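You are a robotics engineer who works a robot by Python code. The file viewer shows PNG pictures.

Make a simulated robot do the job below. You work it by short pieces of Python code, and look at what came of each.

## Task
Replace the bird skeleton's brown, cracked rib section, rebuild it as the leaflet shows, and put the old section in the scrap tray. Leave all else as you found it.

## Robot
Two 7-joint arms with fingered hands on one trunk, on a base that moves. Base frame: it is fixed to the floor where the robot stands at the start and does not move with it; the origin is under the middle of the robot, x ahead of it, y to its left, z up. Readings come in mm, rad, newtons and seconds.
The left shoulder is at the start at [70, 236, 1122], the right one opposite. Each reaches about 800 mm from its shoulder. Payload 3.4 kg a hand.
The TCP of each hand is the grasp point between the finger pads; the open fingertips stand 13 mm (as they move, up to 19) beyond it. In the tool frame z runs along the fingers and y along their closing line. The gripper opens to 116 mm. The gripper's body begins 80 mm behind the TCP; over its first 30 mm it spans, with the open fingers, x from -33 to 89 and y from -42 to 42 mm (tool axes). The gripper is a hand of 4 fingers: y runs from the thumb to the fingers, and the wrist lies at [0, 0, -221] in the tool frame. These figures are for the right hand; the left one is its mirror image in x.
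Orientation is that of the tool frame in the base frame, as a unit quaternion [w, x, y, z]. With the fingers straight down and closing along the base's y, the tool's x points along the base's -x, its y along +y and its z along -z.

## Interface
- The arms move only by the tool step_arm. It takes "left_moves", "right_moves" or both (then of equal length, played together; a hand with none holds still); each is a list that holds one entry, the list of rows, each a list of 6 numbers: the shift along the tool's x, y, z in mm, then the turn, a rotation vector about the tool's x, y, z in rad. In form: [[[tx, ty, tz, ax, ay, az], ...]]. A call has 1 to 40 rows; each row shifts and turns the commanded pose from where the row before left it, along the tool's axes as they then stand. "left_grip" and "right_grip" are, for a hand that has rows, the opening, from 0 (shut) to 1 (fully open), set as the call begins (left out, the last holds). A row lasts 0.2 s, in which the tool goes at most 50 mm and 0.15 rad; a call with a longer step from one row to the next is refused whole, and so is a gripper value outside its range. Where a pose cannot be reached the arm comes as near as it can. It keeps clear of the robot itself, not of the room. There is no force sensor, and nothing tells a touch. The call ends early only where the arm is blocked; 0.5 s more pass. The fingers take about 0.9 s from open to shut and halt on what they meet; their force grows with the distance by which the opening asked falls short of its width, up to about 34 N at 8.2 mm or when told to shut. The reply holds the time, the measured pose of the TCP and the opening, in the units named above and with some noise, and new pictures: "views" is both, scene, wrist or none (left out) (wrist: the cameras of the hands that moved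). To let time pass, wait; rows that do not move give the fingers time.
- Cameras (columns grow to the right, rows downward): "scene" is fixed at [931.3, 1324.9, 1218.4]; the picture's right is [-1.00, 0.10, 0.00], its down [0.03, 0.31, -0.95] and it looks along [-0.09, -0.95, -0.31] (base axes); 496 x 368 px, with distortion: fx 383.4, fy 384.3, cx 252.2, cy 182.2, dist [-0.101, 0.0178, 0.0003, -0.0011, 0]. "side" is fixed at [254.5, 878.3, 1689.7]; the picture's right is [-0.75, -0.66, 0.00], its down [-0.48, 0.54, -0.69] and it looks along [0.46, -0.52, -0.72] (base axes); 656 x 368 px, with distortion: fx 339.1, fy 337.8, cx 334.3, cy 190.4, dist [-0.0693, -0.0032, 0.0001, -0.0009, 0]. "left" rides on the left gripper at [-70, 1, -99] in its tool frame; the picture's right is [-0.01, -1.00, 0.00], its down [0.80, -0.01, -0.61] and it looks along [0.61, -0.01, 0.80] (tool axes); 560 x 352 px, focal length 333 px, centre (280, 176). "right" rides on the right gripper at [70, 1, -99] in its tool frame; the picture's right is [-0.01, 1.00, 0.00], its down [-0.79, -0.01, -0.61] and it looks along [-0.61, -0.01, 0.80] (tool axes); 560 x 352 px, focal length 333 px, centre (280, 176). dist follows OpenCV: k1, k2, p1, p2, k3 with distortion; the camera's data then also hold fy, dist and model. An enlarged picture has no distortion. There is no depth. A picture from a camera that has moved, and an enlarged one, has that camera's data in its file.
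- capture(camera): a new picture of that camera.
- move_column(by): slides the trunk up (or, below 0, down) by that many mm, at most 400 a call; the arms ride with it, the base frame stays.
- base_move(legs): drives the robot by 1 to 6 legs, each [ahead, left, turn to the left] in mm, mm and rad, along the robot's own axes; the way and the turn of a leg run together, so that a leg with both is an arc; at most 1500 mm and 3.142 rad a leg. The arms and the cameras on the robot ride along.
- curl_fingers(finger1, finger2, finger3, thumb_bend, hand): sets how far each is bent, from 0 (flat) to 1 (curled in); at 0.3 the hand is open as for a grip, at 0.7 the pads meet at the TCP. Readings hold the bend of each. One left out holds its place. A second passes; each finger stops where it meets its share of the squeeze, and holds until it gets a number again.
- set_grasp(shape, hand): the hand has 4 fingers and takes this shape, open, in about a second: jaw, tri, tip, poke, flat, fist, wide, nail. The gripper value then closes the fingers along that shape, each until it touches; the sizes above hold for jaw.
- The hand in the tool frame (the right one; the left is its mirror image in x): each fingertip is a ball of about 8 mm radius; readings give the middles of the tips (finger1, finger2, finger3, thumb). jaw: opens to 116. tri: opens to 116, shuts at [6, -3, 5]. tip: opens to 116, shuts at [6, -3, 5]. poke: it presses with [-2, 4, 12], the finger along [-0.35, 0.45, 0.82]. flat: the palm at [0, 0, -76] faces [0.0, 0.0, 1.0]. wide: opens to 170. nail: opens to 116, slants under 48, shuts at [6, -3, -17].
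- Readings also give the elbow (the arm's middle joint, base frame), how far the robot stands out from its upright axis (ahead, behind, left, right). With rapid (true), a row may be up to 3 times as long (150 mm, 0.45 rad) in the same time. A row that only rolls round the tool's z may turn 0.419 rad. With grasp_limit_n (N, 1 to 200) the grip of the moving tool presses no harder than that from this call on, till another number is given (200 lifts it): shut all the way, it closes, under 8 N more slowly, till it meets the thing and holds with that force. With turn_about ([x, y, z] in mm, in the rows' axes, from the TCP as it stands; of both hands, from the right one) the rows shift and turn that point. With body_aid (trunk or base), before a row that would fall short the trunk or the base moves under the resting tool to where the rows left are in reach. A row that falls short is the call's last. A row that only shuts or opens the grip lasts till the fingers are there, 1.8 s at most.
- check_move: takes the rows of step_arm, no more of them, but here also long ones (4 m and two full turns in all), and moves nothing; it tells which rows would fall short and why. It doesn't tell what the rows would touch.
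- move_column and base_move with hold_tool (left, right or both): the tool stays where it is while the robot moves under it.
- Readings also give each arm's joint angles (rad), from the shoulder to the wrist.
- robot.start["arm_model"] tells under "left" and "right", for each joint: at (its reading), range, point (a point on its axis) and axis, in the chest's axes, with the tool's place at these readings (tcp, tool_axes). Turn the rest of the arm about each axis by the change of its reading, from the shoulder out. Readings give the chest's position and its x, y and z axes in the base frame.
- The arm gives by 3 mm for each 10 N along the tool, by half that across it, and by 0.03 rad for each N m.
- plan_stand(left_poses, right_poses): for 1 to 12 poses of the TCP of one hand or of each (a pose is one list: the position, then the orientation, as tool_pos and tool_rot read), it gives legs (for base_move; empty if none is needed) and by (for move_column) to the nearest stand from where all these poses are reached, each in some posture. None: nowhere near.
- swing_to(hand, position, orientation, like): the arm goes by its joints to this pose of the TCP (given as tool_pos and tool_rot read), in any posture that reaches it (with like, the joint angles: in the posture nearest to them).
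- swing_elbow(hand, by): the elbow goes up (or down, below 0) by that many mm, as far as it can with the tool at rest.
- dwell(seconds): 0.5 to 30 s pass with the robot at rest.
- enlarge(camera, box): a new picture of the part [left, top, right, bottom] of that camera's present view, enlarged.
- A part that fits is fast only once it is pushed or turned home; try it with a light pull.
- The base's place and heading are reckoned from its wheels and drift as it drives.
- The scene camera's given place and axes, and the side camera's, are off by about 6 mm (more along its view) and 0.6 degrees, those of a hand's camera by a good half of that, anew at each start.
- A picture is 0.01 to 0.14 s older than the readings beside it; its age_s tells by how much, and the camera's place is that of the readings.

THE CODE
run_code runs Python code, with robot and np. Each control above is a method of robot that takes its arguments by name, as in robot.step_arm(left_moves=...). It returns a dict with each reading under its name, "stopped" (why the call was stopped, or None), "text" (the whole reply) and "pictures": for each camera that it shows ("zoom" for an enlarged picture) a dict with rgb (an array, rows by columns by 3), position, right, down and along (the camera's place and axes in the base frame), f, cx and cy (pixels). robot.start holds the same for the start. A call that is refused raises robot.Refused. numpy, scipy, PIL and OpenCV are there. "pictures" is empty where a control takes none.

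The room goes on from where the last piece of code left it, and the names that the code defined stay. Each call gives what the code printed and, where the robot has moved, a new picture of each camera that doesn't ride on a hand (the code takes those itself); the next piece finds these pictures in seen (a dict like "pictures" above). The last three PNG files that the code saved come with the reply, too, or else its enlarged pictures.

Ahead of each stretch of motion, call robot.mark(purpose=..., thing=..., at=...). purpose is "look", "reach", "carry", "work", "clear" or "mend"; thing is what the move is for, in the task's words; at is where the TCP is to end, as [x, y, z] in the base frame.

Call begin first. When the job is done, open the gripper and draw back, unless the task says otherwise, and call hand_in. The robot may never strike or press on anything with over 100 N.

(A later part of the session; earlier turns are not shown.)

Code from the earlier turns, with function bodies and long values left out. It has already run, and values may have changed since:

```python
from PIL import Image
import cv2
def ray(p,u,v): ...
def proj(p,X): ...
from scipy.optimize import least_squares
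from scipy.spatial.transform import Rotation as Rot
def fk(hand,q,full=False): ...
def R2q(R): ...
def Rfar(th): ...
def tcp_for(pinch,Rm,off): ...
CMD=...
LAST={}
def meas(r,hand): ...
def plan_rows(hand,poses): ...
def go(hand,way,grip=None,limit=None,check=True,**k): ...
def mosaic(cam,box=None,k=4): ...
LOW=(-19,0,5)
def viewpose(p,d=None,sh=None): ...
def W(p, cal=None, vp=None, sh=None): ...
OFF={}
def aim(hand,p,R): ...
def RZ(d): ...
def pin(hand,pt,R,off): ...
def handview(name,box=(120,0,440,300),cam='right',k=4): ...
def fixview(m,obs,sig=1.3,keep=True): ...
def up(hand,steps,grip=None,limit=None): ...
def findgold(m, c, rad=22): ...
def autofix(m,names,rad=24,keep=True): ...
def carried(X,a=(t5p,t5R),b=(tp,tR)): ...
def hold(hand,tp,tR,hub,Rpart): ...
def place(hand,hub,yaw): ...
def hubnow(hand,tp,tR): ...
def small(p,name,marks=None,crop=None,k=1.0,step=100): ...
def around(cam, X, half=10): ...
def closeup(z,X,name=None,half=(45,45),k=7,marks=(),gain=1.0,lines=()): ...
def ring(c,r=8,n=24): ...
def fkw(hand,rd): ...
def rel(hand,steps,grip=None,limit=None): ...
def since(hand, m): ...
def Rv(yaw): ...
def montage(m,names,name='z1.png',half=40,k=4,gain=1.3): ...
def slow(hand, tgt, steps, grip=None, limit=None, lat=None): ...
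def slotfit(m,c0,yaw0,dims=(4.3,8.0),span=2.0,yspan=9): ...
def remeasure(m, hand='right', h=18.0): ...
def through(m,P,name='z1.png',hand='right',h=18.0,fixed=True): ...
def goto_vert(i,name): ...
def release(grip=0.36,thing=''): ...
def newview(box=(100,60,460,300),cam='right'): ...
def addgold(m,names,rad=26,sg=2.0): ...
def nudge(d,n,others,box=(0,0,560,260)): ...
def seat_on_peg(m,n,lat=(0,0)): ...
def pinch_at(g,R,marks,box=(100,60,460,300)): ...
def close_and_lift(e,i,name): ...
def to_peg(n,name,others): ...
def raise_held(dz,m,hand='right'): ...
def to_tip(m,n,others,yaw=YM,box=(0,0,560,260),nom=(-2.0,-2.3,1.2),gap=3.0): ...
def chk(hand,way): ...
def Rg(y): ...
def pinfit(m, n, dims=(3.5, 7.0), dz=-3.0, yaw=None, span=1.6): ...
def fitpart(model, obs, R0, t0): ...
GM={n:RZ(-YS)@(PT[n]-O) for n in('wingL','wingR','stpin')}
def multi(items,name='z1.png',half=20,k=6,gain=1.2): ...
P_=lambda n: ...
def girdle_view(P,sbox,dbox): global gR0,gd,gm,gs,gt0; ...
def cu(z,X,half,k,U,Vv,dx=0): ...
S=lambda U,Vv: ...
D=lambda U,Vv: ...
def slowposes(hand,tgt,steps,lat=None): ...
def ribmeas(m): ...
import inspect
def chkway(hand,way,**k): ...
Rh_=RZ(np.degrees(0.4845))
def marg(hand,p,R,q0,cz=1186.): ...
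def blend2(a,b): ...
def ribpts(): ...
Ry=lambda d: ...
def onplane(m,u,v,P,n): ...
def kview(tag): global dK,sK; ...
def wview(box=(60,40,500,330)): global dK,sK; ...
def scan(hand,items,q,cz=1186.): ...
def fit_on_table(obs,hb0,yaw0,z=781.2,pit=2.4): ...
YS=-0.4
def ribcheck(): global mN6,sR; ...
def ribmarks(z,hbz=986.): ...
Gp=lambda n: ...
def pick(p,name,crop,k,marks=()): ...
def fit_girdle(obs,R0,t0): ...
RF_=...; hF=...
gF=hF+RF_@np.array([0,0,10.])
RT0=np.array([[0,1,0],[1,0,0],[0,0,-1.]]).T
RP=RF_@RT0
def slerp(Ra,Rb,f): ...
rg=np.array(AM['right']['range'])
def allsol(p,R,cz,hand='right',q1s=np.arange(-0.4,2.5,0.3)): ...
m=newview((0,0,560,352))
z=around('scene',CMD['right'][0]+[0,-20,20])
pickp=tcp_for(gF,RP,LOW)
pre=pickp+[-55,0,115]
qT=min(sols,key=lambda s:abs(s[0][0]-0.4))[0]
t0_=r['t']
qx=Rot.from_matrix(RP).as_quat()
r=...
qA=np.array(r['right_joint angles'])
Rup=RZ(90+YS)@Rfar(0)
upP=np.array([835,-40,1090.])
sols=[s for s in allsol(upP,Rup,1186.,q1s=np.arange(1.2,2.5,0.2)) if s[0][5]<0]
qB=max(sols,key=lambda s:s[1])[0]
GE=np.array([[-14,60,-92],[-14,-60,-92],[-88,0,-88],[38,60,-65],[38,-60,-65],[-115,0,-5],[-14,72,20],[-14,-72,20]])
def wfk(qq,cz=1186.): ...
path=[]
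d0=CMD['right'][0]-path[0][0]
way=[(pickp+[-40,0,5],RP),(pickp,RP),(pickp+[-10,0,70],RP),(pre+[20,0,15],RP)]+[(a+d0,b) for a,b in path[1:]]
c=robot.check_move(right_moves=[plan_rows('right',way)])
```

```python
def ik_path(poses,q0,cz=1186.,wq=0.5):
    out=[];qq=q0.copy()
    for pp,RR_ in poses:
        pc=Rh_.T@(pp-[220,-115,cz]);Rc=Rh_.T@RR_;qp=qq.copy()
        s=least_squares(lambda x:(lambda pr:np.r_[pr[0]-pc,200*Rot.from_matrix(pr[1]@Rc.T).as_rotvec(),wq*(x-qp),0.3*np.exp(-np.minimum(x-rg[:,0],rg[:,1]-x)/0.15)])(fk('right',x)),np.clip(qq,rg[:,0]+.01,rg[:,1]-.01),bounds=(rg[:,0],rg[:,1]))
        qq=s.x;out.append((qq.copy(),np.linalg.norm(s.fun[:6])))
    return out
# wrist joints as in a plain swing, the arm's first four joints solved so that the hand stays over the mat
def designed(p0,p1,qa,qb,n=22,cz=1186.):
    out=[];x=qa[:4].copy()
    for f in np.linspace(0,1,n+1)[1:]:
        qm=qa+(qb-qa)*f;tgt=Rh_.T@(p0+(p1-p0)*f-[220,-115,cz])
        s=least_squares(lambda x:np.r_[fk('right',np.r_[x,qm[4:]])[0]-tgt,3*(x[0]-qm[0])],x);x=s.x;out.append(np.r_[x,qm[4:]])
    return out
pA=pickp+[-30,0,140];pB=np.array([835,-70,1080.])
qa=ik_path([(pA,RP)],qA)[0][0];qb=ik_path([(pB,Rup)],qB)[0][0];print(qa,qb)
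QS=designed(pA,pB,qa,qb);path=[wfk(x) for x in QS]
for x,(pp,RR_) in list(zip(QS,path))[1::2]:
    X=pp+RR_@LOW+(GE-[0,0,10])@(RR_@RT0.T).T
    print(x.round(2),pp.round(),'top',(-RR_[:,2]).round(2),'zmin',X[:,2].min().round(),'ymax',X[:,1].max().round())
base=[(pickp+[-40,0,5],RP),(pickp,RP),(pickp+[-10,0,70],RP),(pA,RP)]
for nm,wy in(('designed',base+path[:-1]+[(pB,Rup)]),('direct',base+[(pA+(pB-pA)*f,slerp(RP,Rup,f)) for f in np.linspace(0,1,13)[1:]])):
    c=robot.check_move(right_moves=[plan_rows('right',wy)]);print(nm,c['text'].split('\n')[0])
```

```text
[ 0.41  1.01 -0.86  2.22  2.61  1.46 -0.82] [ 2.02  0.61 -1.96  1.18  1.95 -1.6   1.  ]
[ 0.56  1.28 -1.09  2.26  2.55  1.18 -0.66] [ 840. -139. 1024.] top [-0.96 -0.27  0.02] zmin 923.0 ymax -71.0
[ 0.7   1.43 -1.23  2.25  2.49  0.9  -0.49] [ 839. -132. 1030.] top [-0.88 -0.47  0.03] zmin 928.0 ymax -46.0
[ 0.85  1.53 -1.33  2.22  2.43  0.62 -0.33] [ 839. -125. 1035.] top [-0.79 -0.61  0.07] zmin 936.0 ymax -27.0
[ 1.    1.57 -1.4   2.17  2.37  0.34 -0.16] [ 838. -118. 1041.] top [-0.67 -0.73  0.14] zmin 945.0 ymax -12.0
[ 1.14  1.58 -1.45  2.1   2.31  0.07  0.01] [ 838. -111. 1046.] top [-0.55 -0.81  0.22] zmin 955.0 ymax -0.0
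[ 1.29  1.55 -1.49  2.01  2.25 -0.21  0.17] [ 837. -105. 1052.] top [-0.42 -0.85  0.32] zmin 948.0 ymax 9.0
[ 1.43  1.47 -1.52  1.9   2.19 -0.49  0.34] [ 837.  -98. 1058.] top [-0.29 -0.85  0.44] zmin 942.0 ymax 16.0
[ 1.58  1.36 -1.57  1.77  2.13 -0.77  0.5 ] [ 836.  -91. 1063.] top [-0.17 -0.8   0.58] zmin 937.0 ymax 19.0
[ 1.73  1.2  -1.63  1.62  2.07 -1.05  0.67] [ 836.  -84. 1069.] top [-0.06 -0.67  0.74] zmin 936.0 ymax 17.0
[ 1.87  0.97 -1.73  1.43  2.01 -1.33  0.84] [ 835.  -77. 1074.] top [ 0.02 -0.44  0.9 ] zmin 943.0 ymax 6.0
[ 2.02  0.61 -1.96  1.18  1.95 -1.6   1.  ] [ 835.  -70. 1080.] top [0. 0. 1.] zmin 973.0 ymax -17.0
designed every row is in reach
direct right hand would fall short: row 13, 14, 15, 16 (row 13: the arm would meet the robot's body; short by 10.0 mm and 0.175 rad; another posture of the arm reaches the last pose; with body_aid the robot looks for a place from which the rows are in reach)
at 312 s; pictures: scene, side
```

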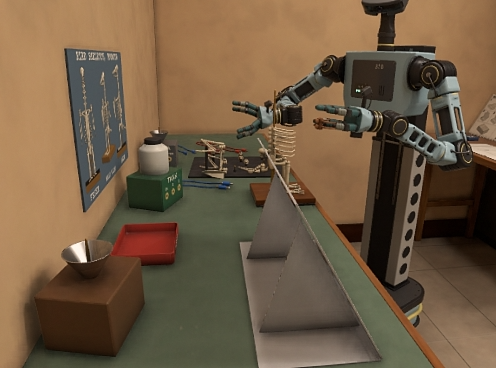

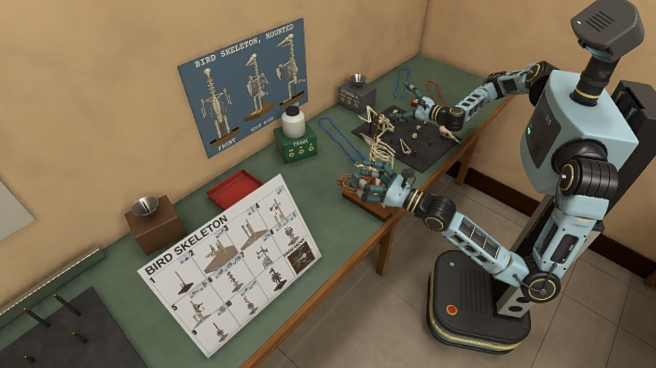

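```python
r=robot.curl_fingers(finger2=0.56,finger3=0.56,hand='right');LAST['right']=r
OFF['right']=(np.array([0.,0,-0.5]),np.eye(3))
r=go('right',[pin('right',gF-38*RP[:,2]+[0,0,35],RP,LOW),pin('right',gF-32*RP[:,2]+[0,0,4],RP,LOW),pin('right',gF-28*RP[:,2],RP,LOW)],limit=14,vmax=24,blend=10);print(r['right_fingertips'])
m=newview((0,0,560,352));mF2=m;w=W(m);tp,tR=viewpose(m);print('LOW in frame axes',RF_.T@(tp+tR@LOW-gF))
Fp=lambda n:hF+RF_@GM[n]
small(m,'z1.png',marks=[proj(w,Fp(n)) for n in GM],k=0.6)
sF2=around('scene',gF-[20,0,0]);dF2=around('side',gF-[20,0,0]);tips=[tp+tR@np.array(t) for t in r['right_fingertips']]
Image.fromarray(np.hstack([closeup(z,gF-[20,0,0],None,half=(85,85),k=4,gain=1.4,marks=tips+[Fp('top')]) for z in(sF2,dF2)])).save('z2.png')
```

```text
right t 315.6 n 7 stop None pos [ 842.  -145.8  881.3] dpos [-0.5  0.7 -0.1] drot(deg) [-0.18  0.14  0.17] gap 117.2 q [ 0.32  0.86 -1.03  1.86  2.32  1.35 -0.52] chest z 1183.9
[[19.0, 66.6, 3.6], [-19.0, 28.7, 5.0], [-18.9, -28.6, 4.3], [18.8, -65.6, 3.9]]
LOW in frame axes [ 0.08  0.01 28.17]
at 316 s; pictures: scene, side, z1.png, z2.png
```

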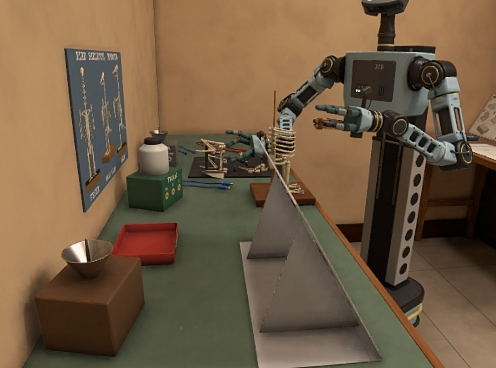

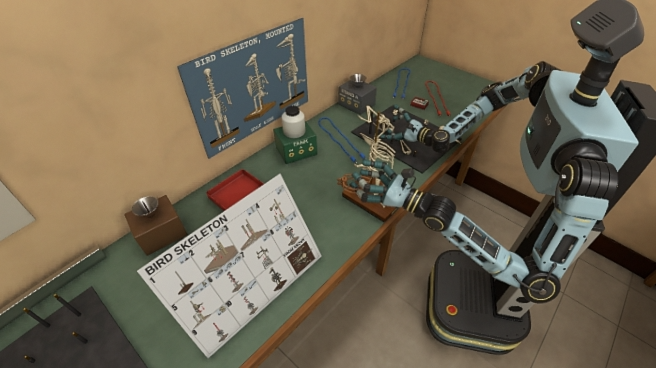

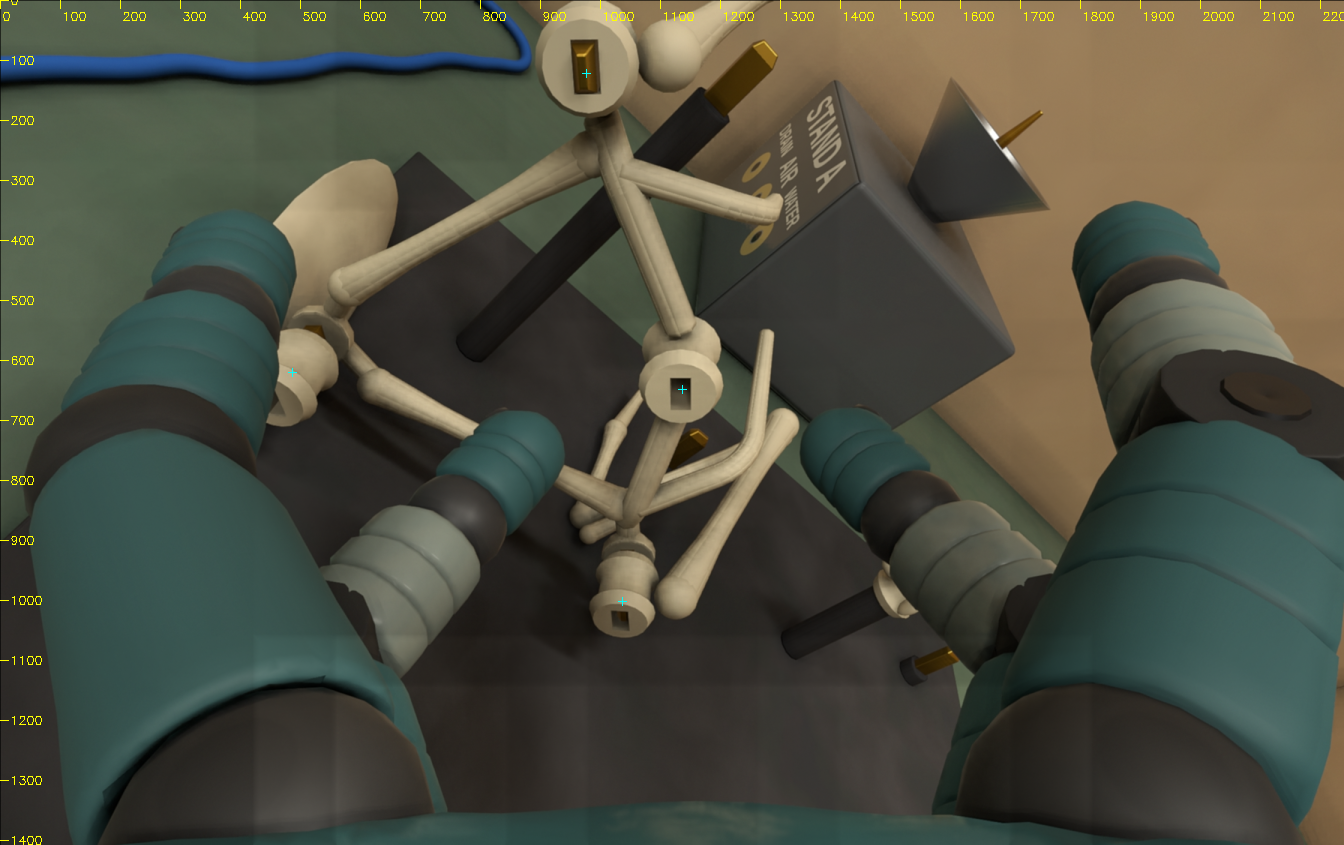

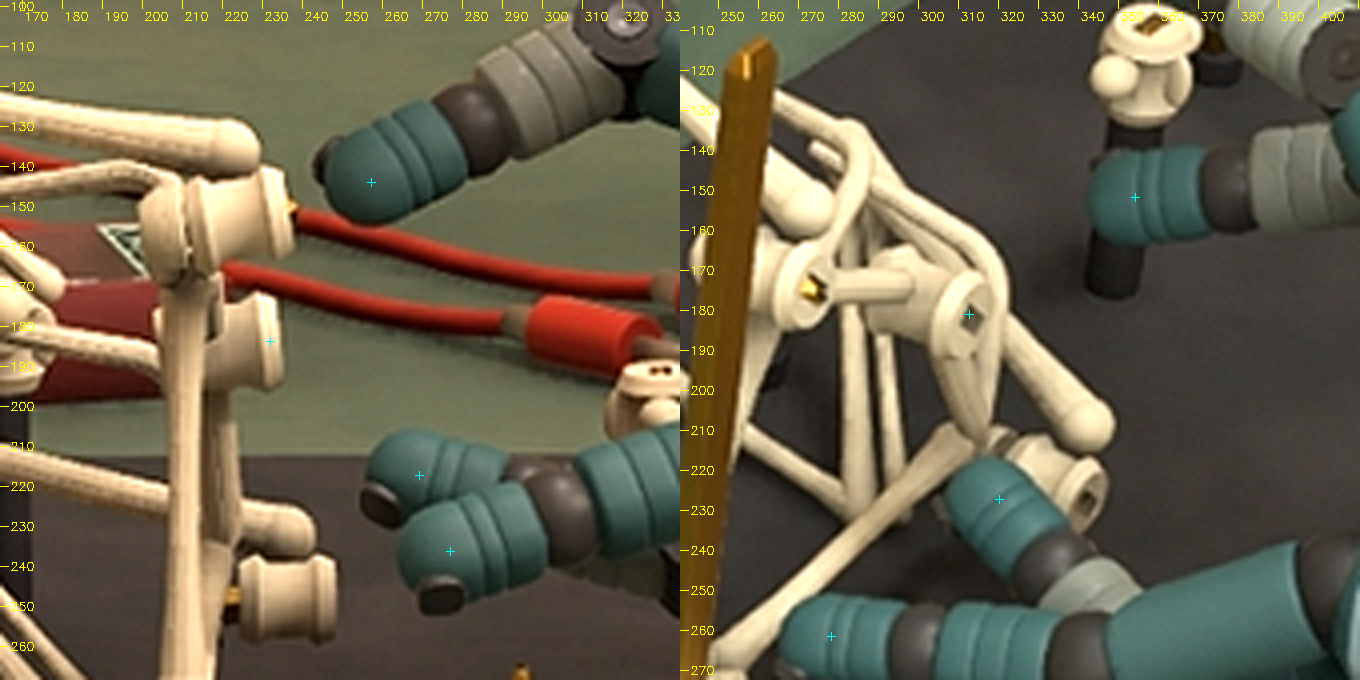

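```python
ax=RP[:,2];r=rel('right',[ax*a+RP[:,1]*b for a,b in((4,-0.2),(8,-0.15),(8,0),(5,0),(2.4,0))]);print(r['right_fingertips'])
def hubview():
    global mF3,sF2
    m=newview((120,0,420,300));mF3=m;w=W(m);tp,tR=viewpose(m);print('LOW in frame axes',RF_.T@(tp+tR@LOW-hF))
    ring_=[hF+RF_@np.array([7.5*np.cos(a),7.5*np.sin(a),z]) for a in np.arange(0,6.28,.52) for z in(16.3,)]
    a=small(m,None,marks=[proj(w,x) for x in ring_+[Fp('top'),tp+tR@LOW]],crop=(350,580,950,960),k=1.3,step=50)
    sF2=around('scene',gF);tips=[tp+tR@np.array(t) for t in LAST['right']['right_fingertips']]
    b=closeup(sF2,gF,None,half=(42,42),k=6,gain=1.4,marks=tips+[Fp('top'),tp+tR@LOW])
    Image.fromarray(np.hstack([a[:494],b[:494]])).save('z1.png')
hubview()
```

```text
right t 317.0 n 5 stop None pos [ 870.3 -144.8  878.7] dpos [ 0.6  1.  -0.1] drot(deg) [-0.18  0.08  0.02] gap 117.2 q [ 0.36  0.84 -1.01  1.77  2.34  1.28 -0.51] chest z 1183.9
[[19.0, 66.6, 3.6], [-19.0, 28.7, 5.0], [-18.9, -28.6, 4.3], [18.8, -65.6, 3.9]]
LOW in frame axes [-0.35  0.17  9.46]
at 317 s; pictures: scene, side, z1.png
```

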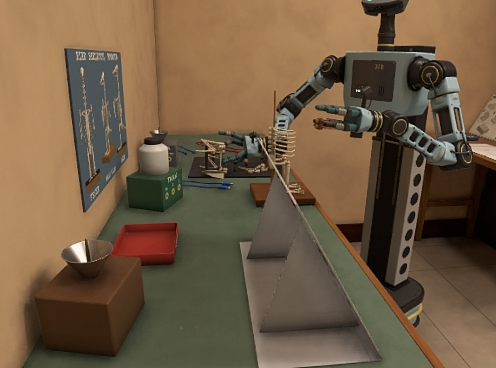

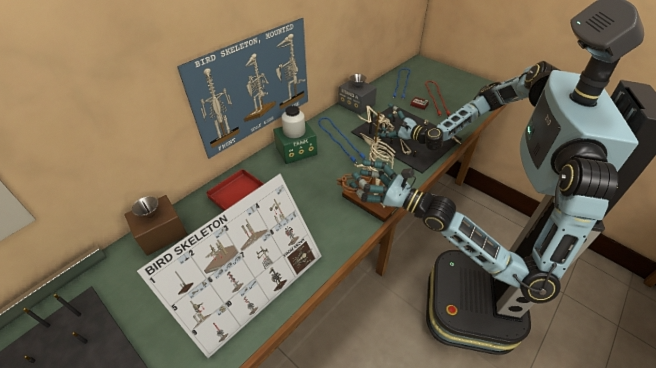

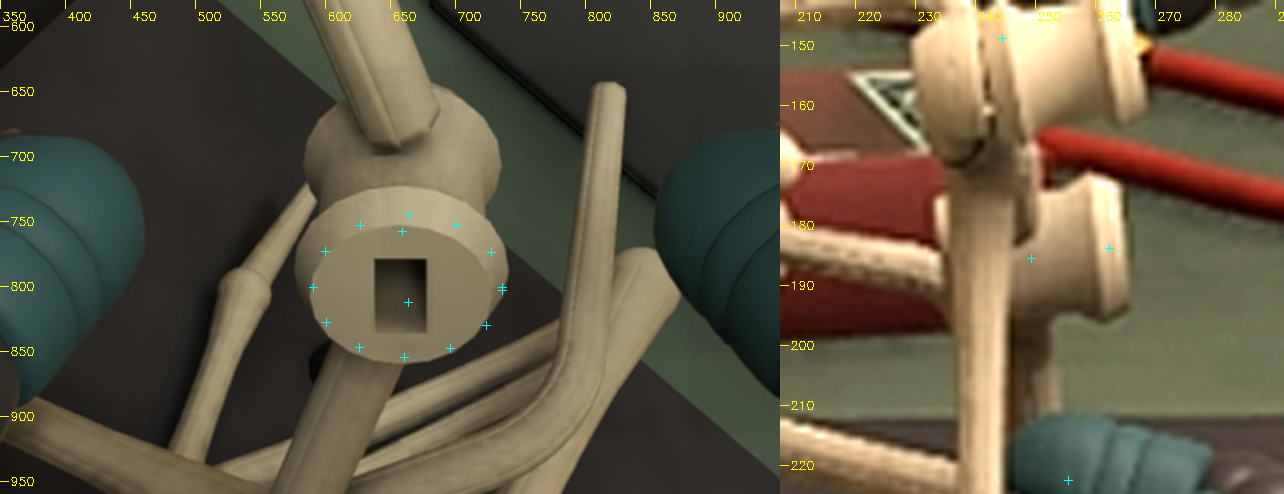

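```python
w=W(mF3);tp,tR=viewpose(mF3)
print('LOW px',proj(w,tp+tR@LOW),[proj(w,tp+tR@np.array(t)).round() for t in LAST['right']['right_fingertips']])
def tool_ray(m,u,v):
    tp,tR=viewpose(m);o,d=ray(W(m),u,v);return tR.T@(o-tp),tR.T@d
for nm,uv in(('top',(657.5,807)),('left edge',(638,807)),('right edge',(677.5,807)),('far edge',(657.5,779)),('near edge',(657.5,835.5))):
    o,d=tool_ray(mF3,*uv);print(nm,[(o+d*(z-o[2])/d[2]).round(2) for z in(-5,-4,-3)])
o,d=tool_ray(mF2,1134,656);o2,d2=tool_ray(mF3,657.5,807)
# the same hub in the earlier upright view gives the slot's size, the side view the depth
dF3=around('side',gF);tips=[tp+tR@np.array(t) for t in LAST['right']['right_fingertips']]
sF3=around('scene',gF);
Image.fromarray(np.hstack([closeup(z,gF,None,half=(65,65),k=5,gain=1.4,marks=tips+[Fp('top')]) for z in(sF3,dF3)])).save('z1.png')
```

```text
LOW px [659.12 757.62] [array([1410.,  430.]), array([928., 755.]), array([391., 764.]), array([-76., 447.])]
top [array([-17.12,  -0.29,  -5.  ]), array([-18.02,  -0.28,  -4.  ]), array([-18.91,  -0.27,  -3.  ])]
left edge [array([-17.1 ,  -2.24,  -5.  ]), array([-17.99,  -2.25,  -4.  ]), array([-18.89,  -2.26,  -3.  ])]
right edge [array([-17.15,   1.71,  -5.  ]), array([-18.04,   1.74,  -4.  ]), array([-18.94,   1.77,  -3.  ])]
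far edge [array([-13.43,  -0.28,  -5.  ]), array([-14.29,  -0.27,  -4.  ]), array([-15.15,  -0.26,  -3.  ])]
near edge [array([-21.01,  -0.3 ,  -5.  ]), array([-21.94,  -0.3 ,  -4.  ]), array([-22.88,  -0.29,  -3.  ])]
at 317 s; pictures: z1.png
```

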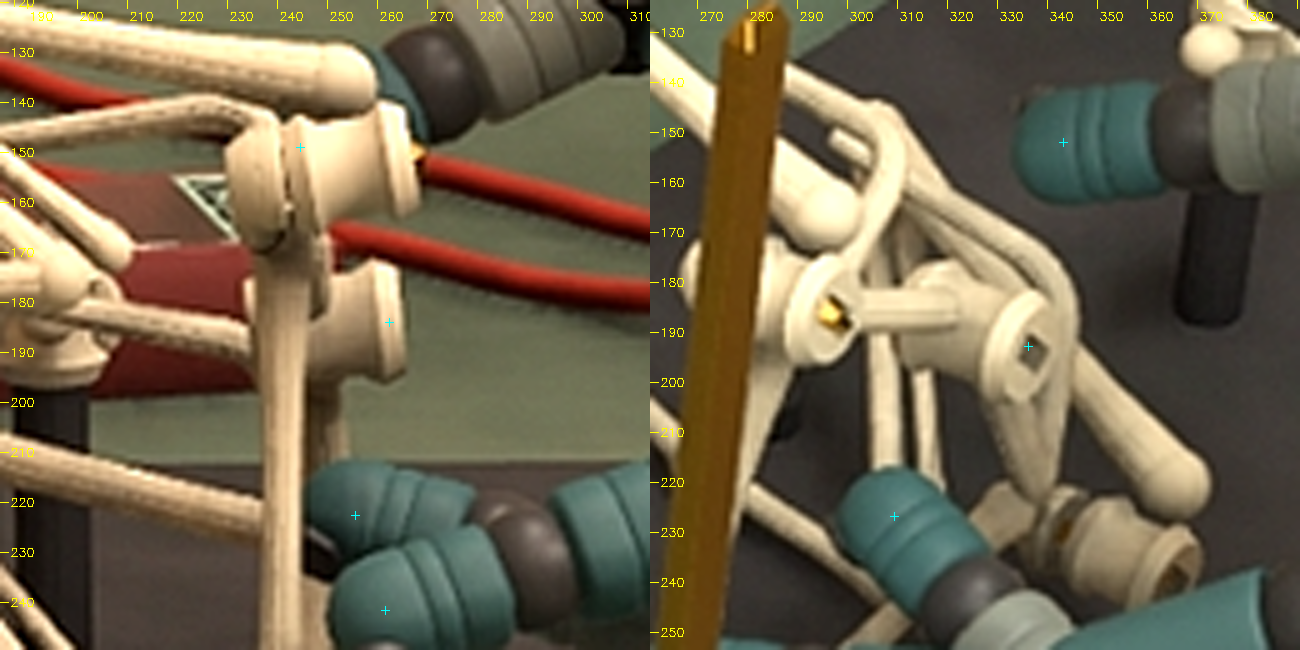

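```python
r=robot.curl_fingers(finger2=0.70,finger3=0.70,hand='right');LAST['right']=r;print(r['right_fingertips'],r['right_bend'])
m0=mF3;m=newview((120,0,420,300));mF4=m
Image.fromarray(blend2(m0,m)[0:1150,200:1100]).save('z1.png')
```

```text
[[19.0, 66.6, 3.6], [-19.3, 14.5, 5.5], [-18.3, -14.1, 5.9], [18.8, -65.6, 3.9]] [0.3, 0.65, 0.65, 0.31]
at 318 s; pictures: scene, side, z1.png
```

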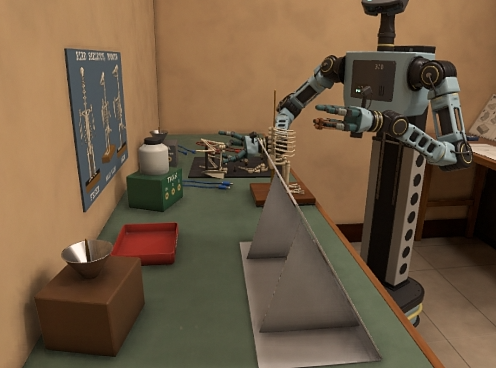

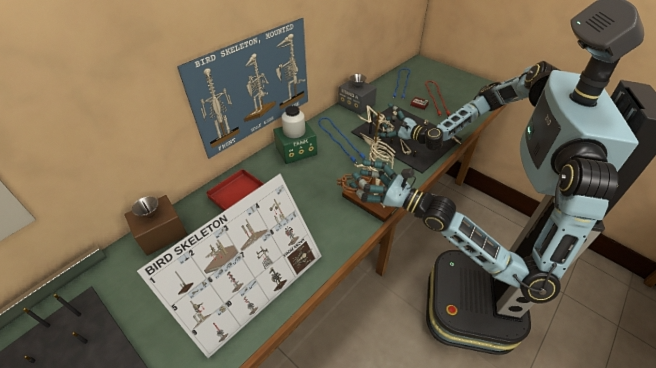

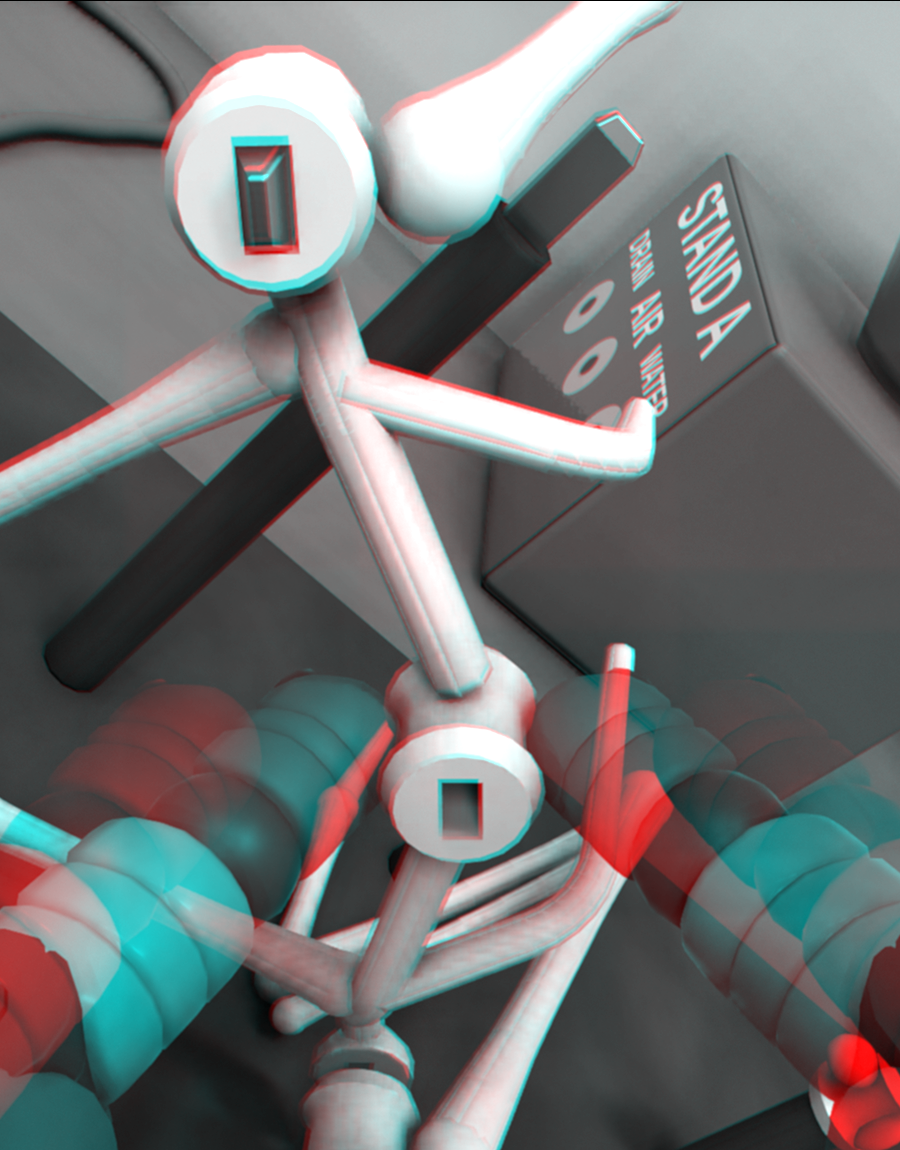

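```python
robot.mark(purpose='mend',thing='shoulder frame (lift it and turn it upright)',at=pB.round().tolist())
r=up('right',[1,2,3,3,3,2]);print(r['right_fingertips'],r['right_bend'])
m=newview((0,0,420,320));mF5=m
mF4b=dict(mF4);a=blend2(dict(rgb=mF4['rgb'][0:1200,0:1200]),dict(rgb=m['rgb'][0:1200,480:1680]))
sF4=mosaic('scene',(185,118,265,180),6)
Image.fromarray(cv2.resize(a,None,fx=.75,fy=.75)).save('z1.png');small(sF4,'z2.png',k=2.6,step=50)
```

```text
right t 320.1 n 6 stop None pos [ 869.6 -145.9  893.1] dpos [-0.1 -0.1  0.3] drot(deg) [-0.19  0.23 -0.04] gap 117.2 q [ 0.36  0.86 -0.99  1.82  2.37  1.28 -0.55] chest z 1183.9
[[19.0, 66.6, 3.6], [-19.7, 14.7, 7.6], [-18.3, -14.1, 5.9], [18.8, -65.6, 3.9]] [0.3, 0.65, 0.65, 0.31]
at 320 s; pictures: scene, side, z1.png, z2.png
```

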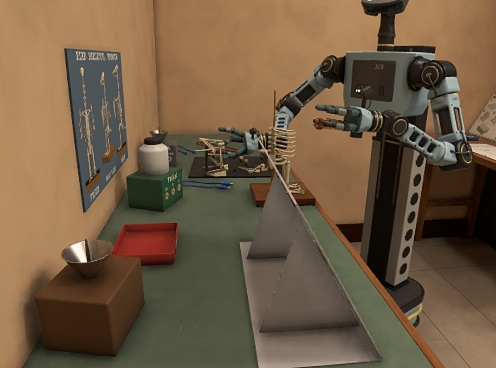

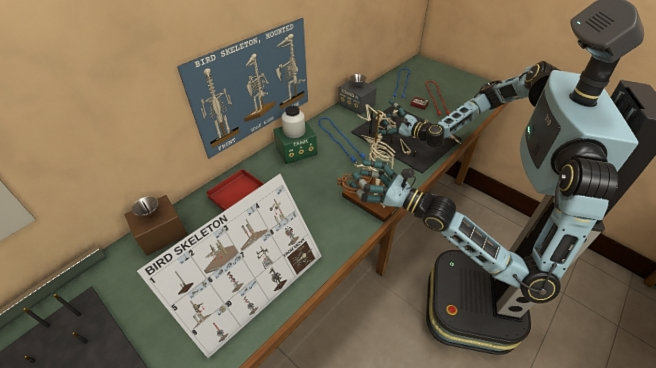

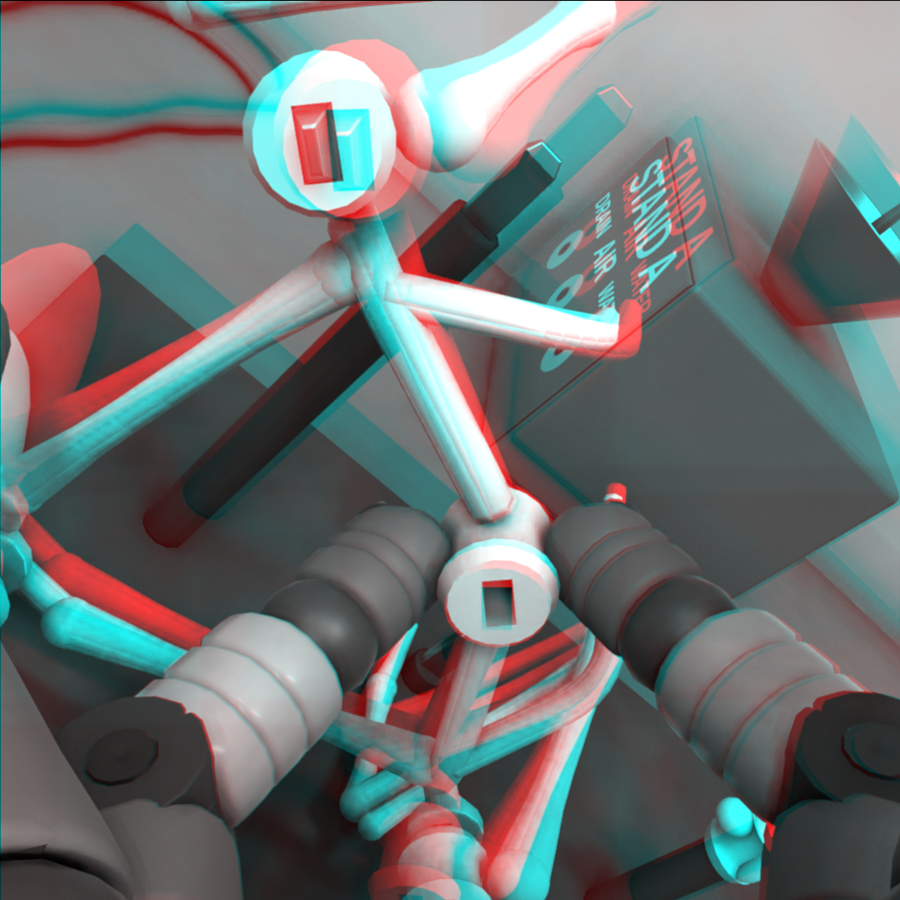

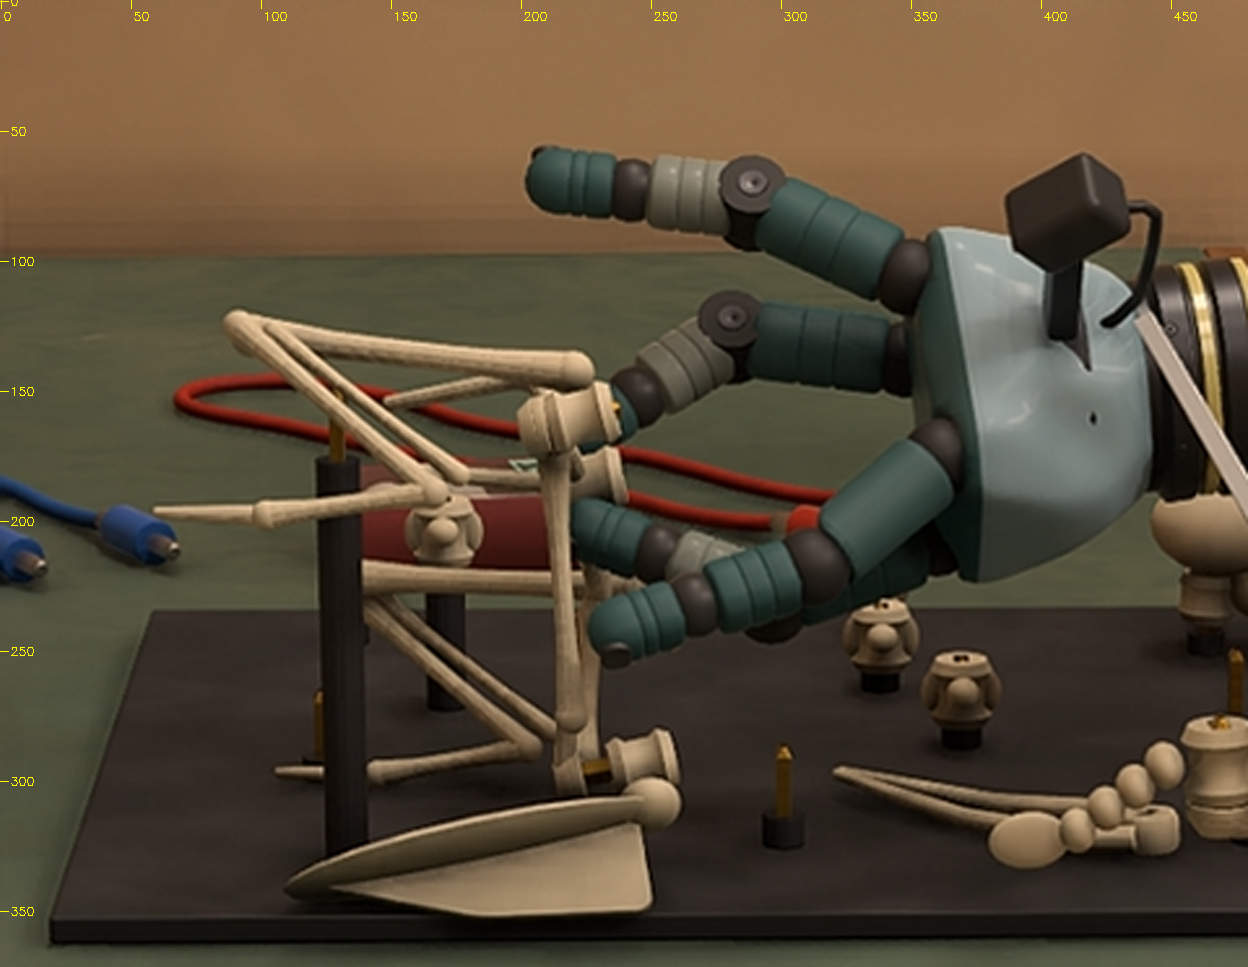

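```python
p,R=CMD['right'];Rt_=Ry(6)@R;print((-Rt_[:,2]).round(2))
g0=p+R@LOW
r=slow('right',(tcp_for(g0+[-10,0,34],Rt_,LOW),Rt_),[3,5,6,6,6,5,3]);print(r['right_fingertips'],r['right_bend'])
mF6=newview((0,0,420,320))
sF4=mosaic('scene',(185,118,265,180),6);small(sF4,'z2.png',k=2.6,step=50)
r=robot.dwell(seconds=1.0);LAST['right']=r;mF7=newview((0,0,420,320))
Image.fromarray(np.hstack([cv2.resize(blend2(mF5,mF6)[:,300:1500],None,fx=.58,fy=.58),cv2.resize(blend2(mF6,mF7)[:,300:1500],None,fx=.58,fy=.58)])).save('z1.png')
```

```text
[-0.98 -0.01  0.19]
right t 321.8 n 7 stop None pos [ 861.2 -145.9  926. ] dpos [-0.  -0.1 -1.2] drot(deg) [ 0.06 -0.06 -0.02] gap 117.2 q [ 0.37  0.94 -0.92  2.    2.58  1.33 -0.7 ] chest z 1183.9
[[19.0, 66.6, 3.6], [-18.9, 13.8, 7.0], [-19.1, -12.8, 6.2], [18.8, -65.6, 3.9]] [0.3, 0.65, 0.66, 0.31]
at 323 s; pictures: scene, side, z2.png, z1.png
```

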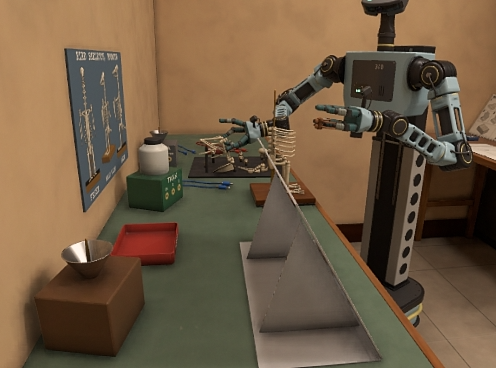

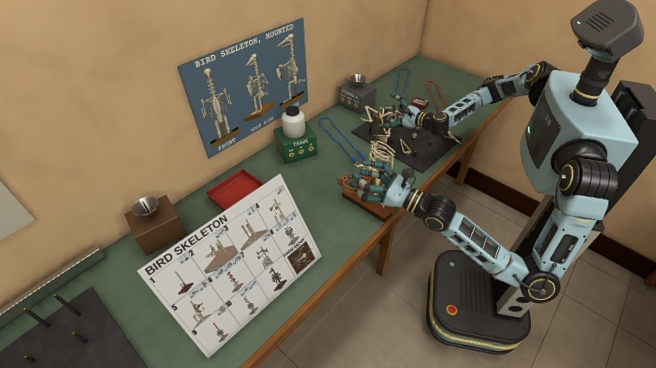

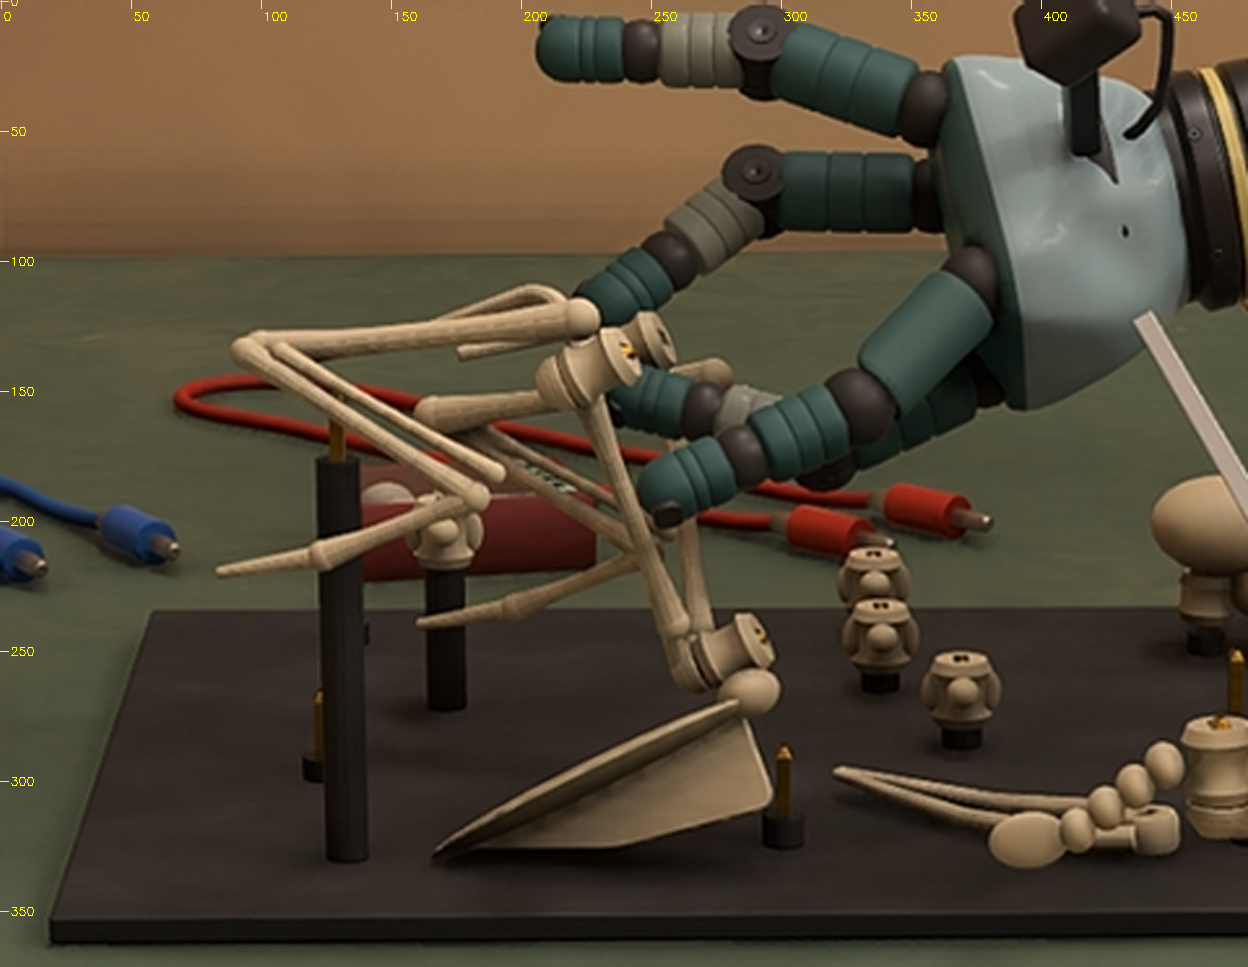

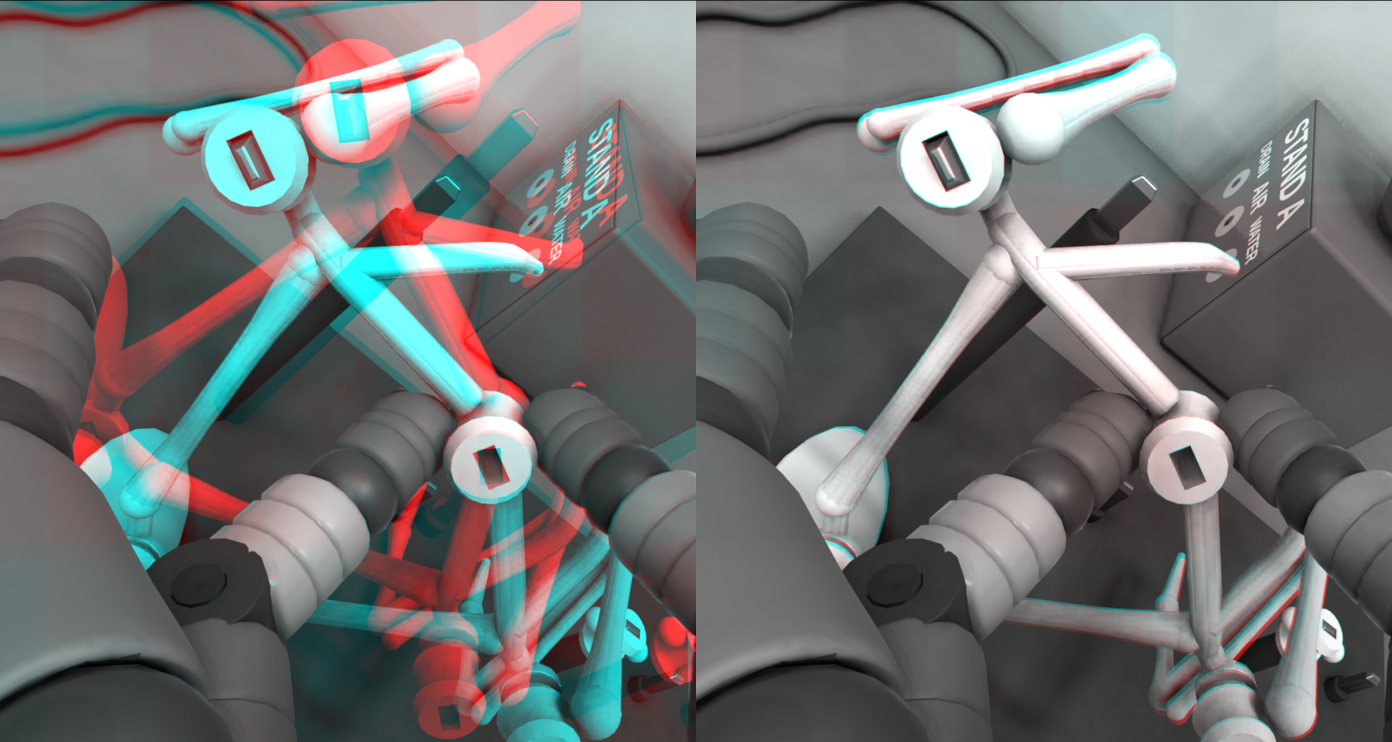

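```python
r=rel('right',[[0,0,0]],limit=30)
r=robot.curl_fingers(finger2=0.72,finger3=0.72,hand='right');LAST['right']=r;print(r['right_fingertips'],r['right_bend'])
mF8=newview((0,0,420,352));tp,tR=viewpose(mF8)
Image.fromarray(cv2.resize(blend2(mF7,dict(rgb=mF8['rgb'][:1280]))[:,300:1500],None,fx=.7,fy=.7)).save('z1.png')
sF5=around('scene',[870,-130,880]);dF5=around('side',[870,-130,880])
Image.fromarray(np.hstack([closeup(z,[865,-130,880],None,half=(85,110),k=4,gain=1.4) for z in(sF5,dF5)])).save('z2.png')
small(mF8,'z3.png',k=0.7)
```

```text
right t 323.3 n 1 stop None pos [ 861.2 -145.7  925.9] dpos [-0.   0.1 -1.3] drot(deg) [ 0.14 -0.02  0.04] gap 117.2 q [ 0.37  0.94 -0.92  2.    2.58  1.33 -0.7 ] chest z 1183.9
[[19.0, 66.6, 3.6], [-19.9, 12.7, 5.6], [-19.1, -12.8, 6.2], [18.8, -65.6, 3.9]] [0.3, 0.66, 0.66, 0.31]
at 325 s; pictures: scene, side, z1.png, z2.png, z3.png
```

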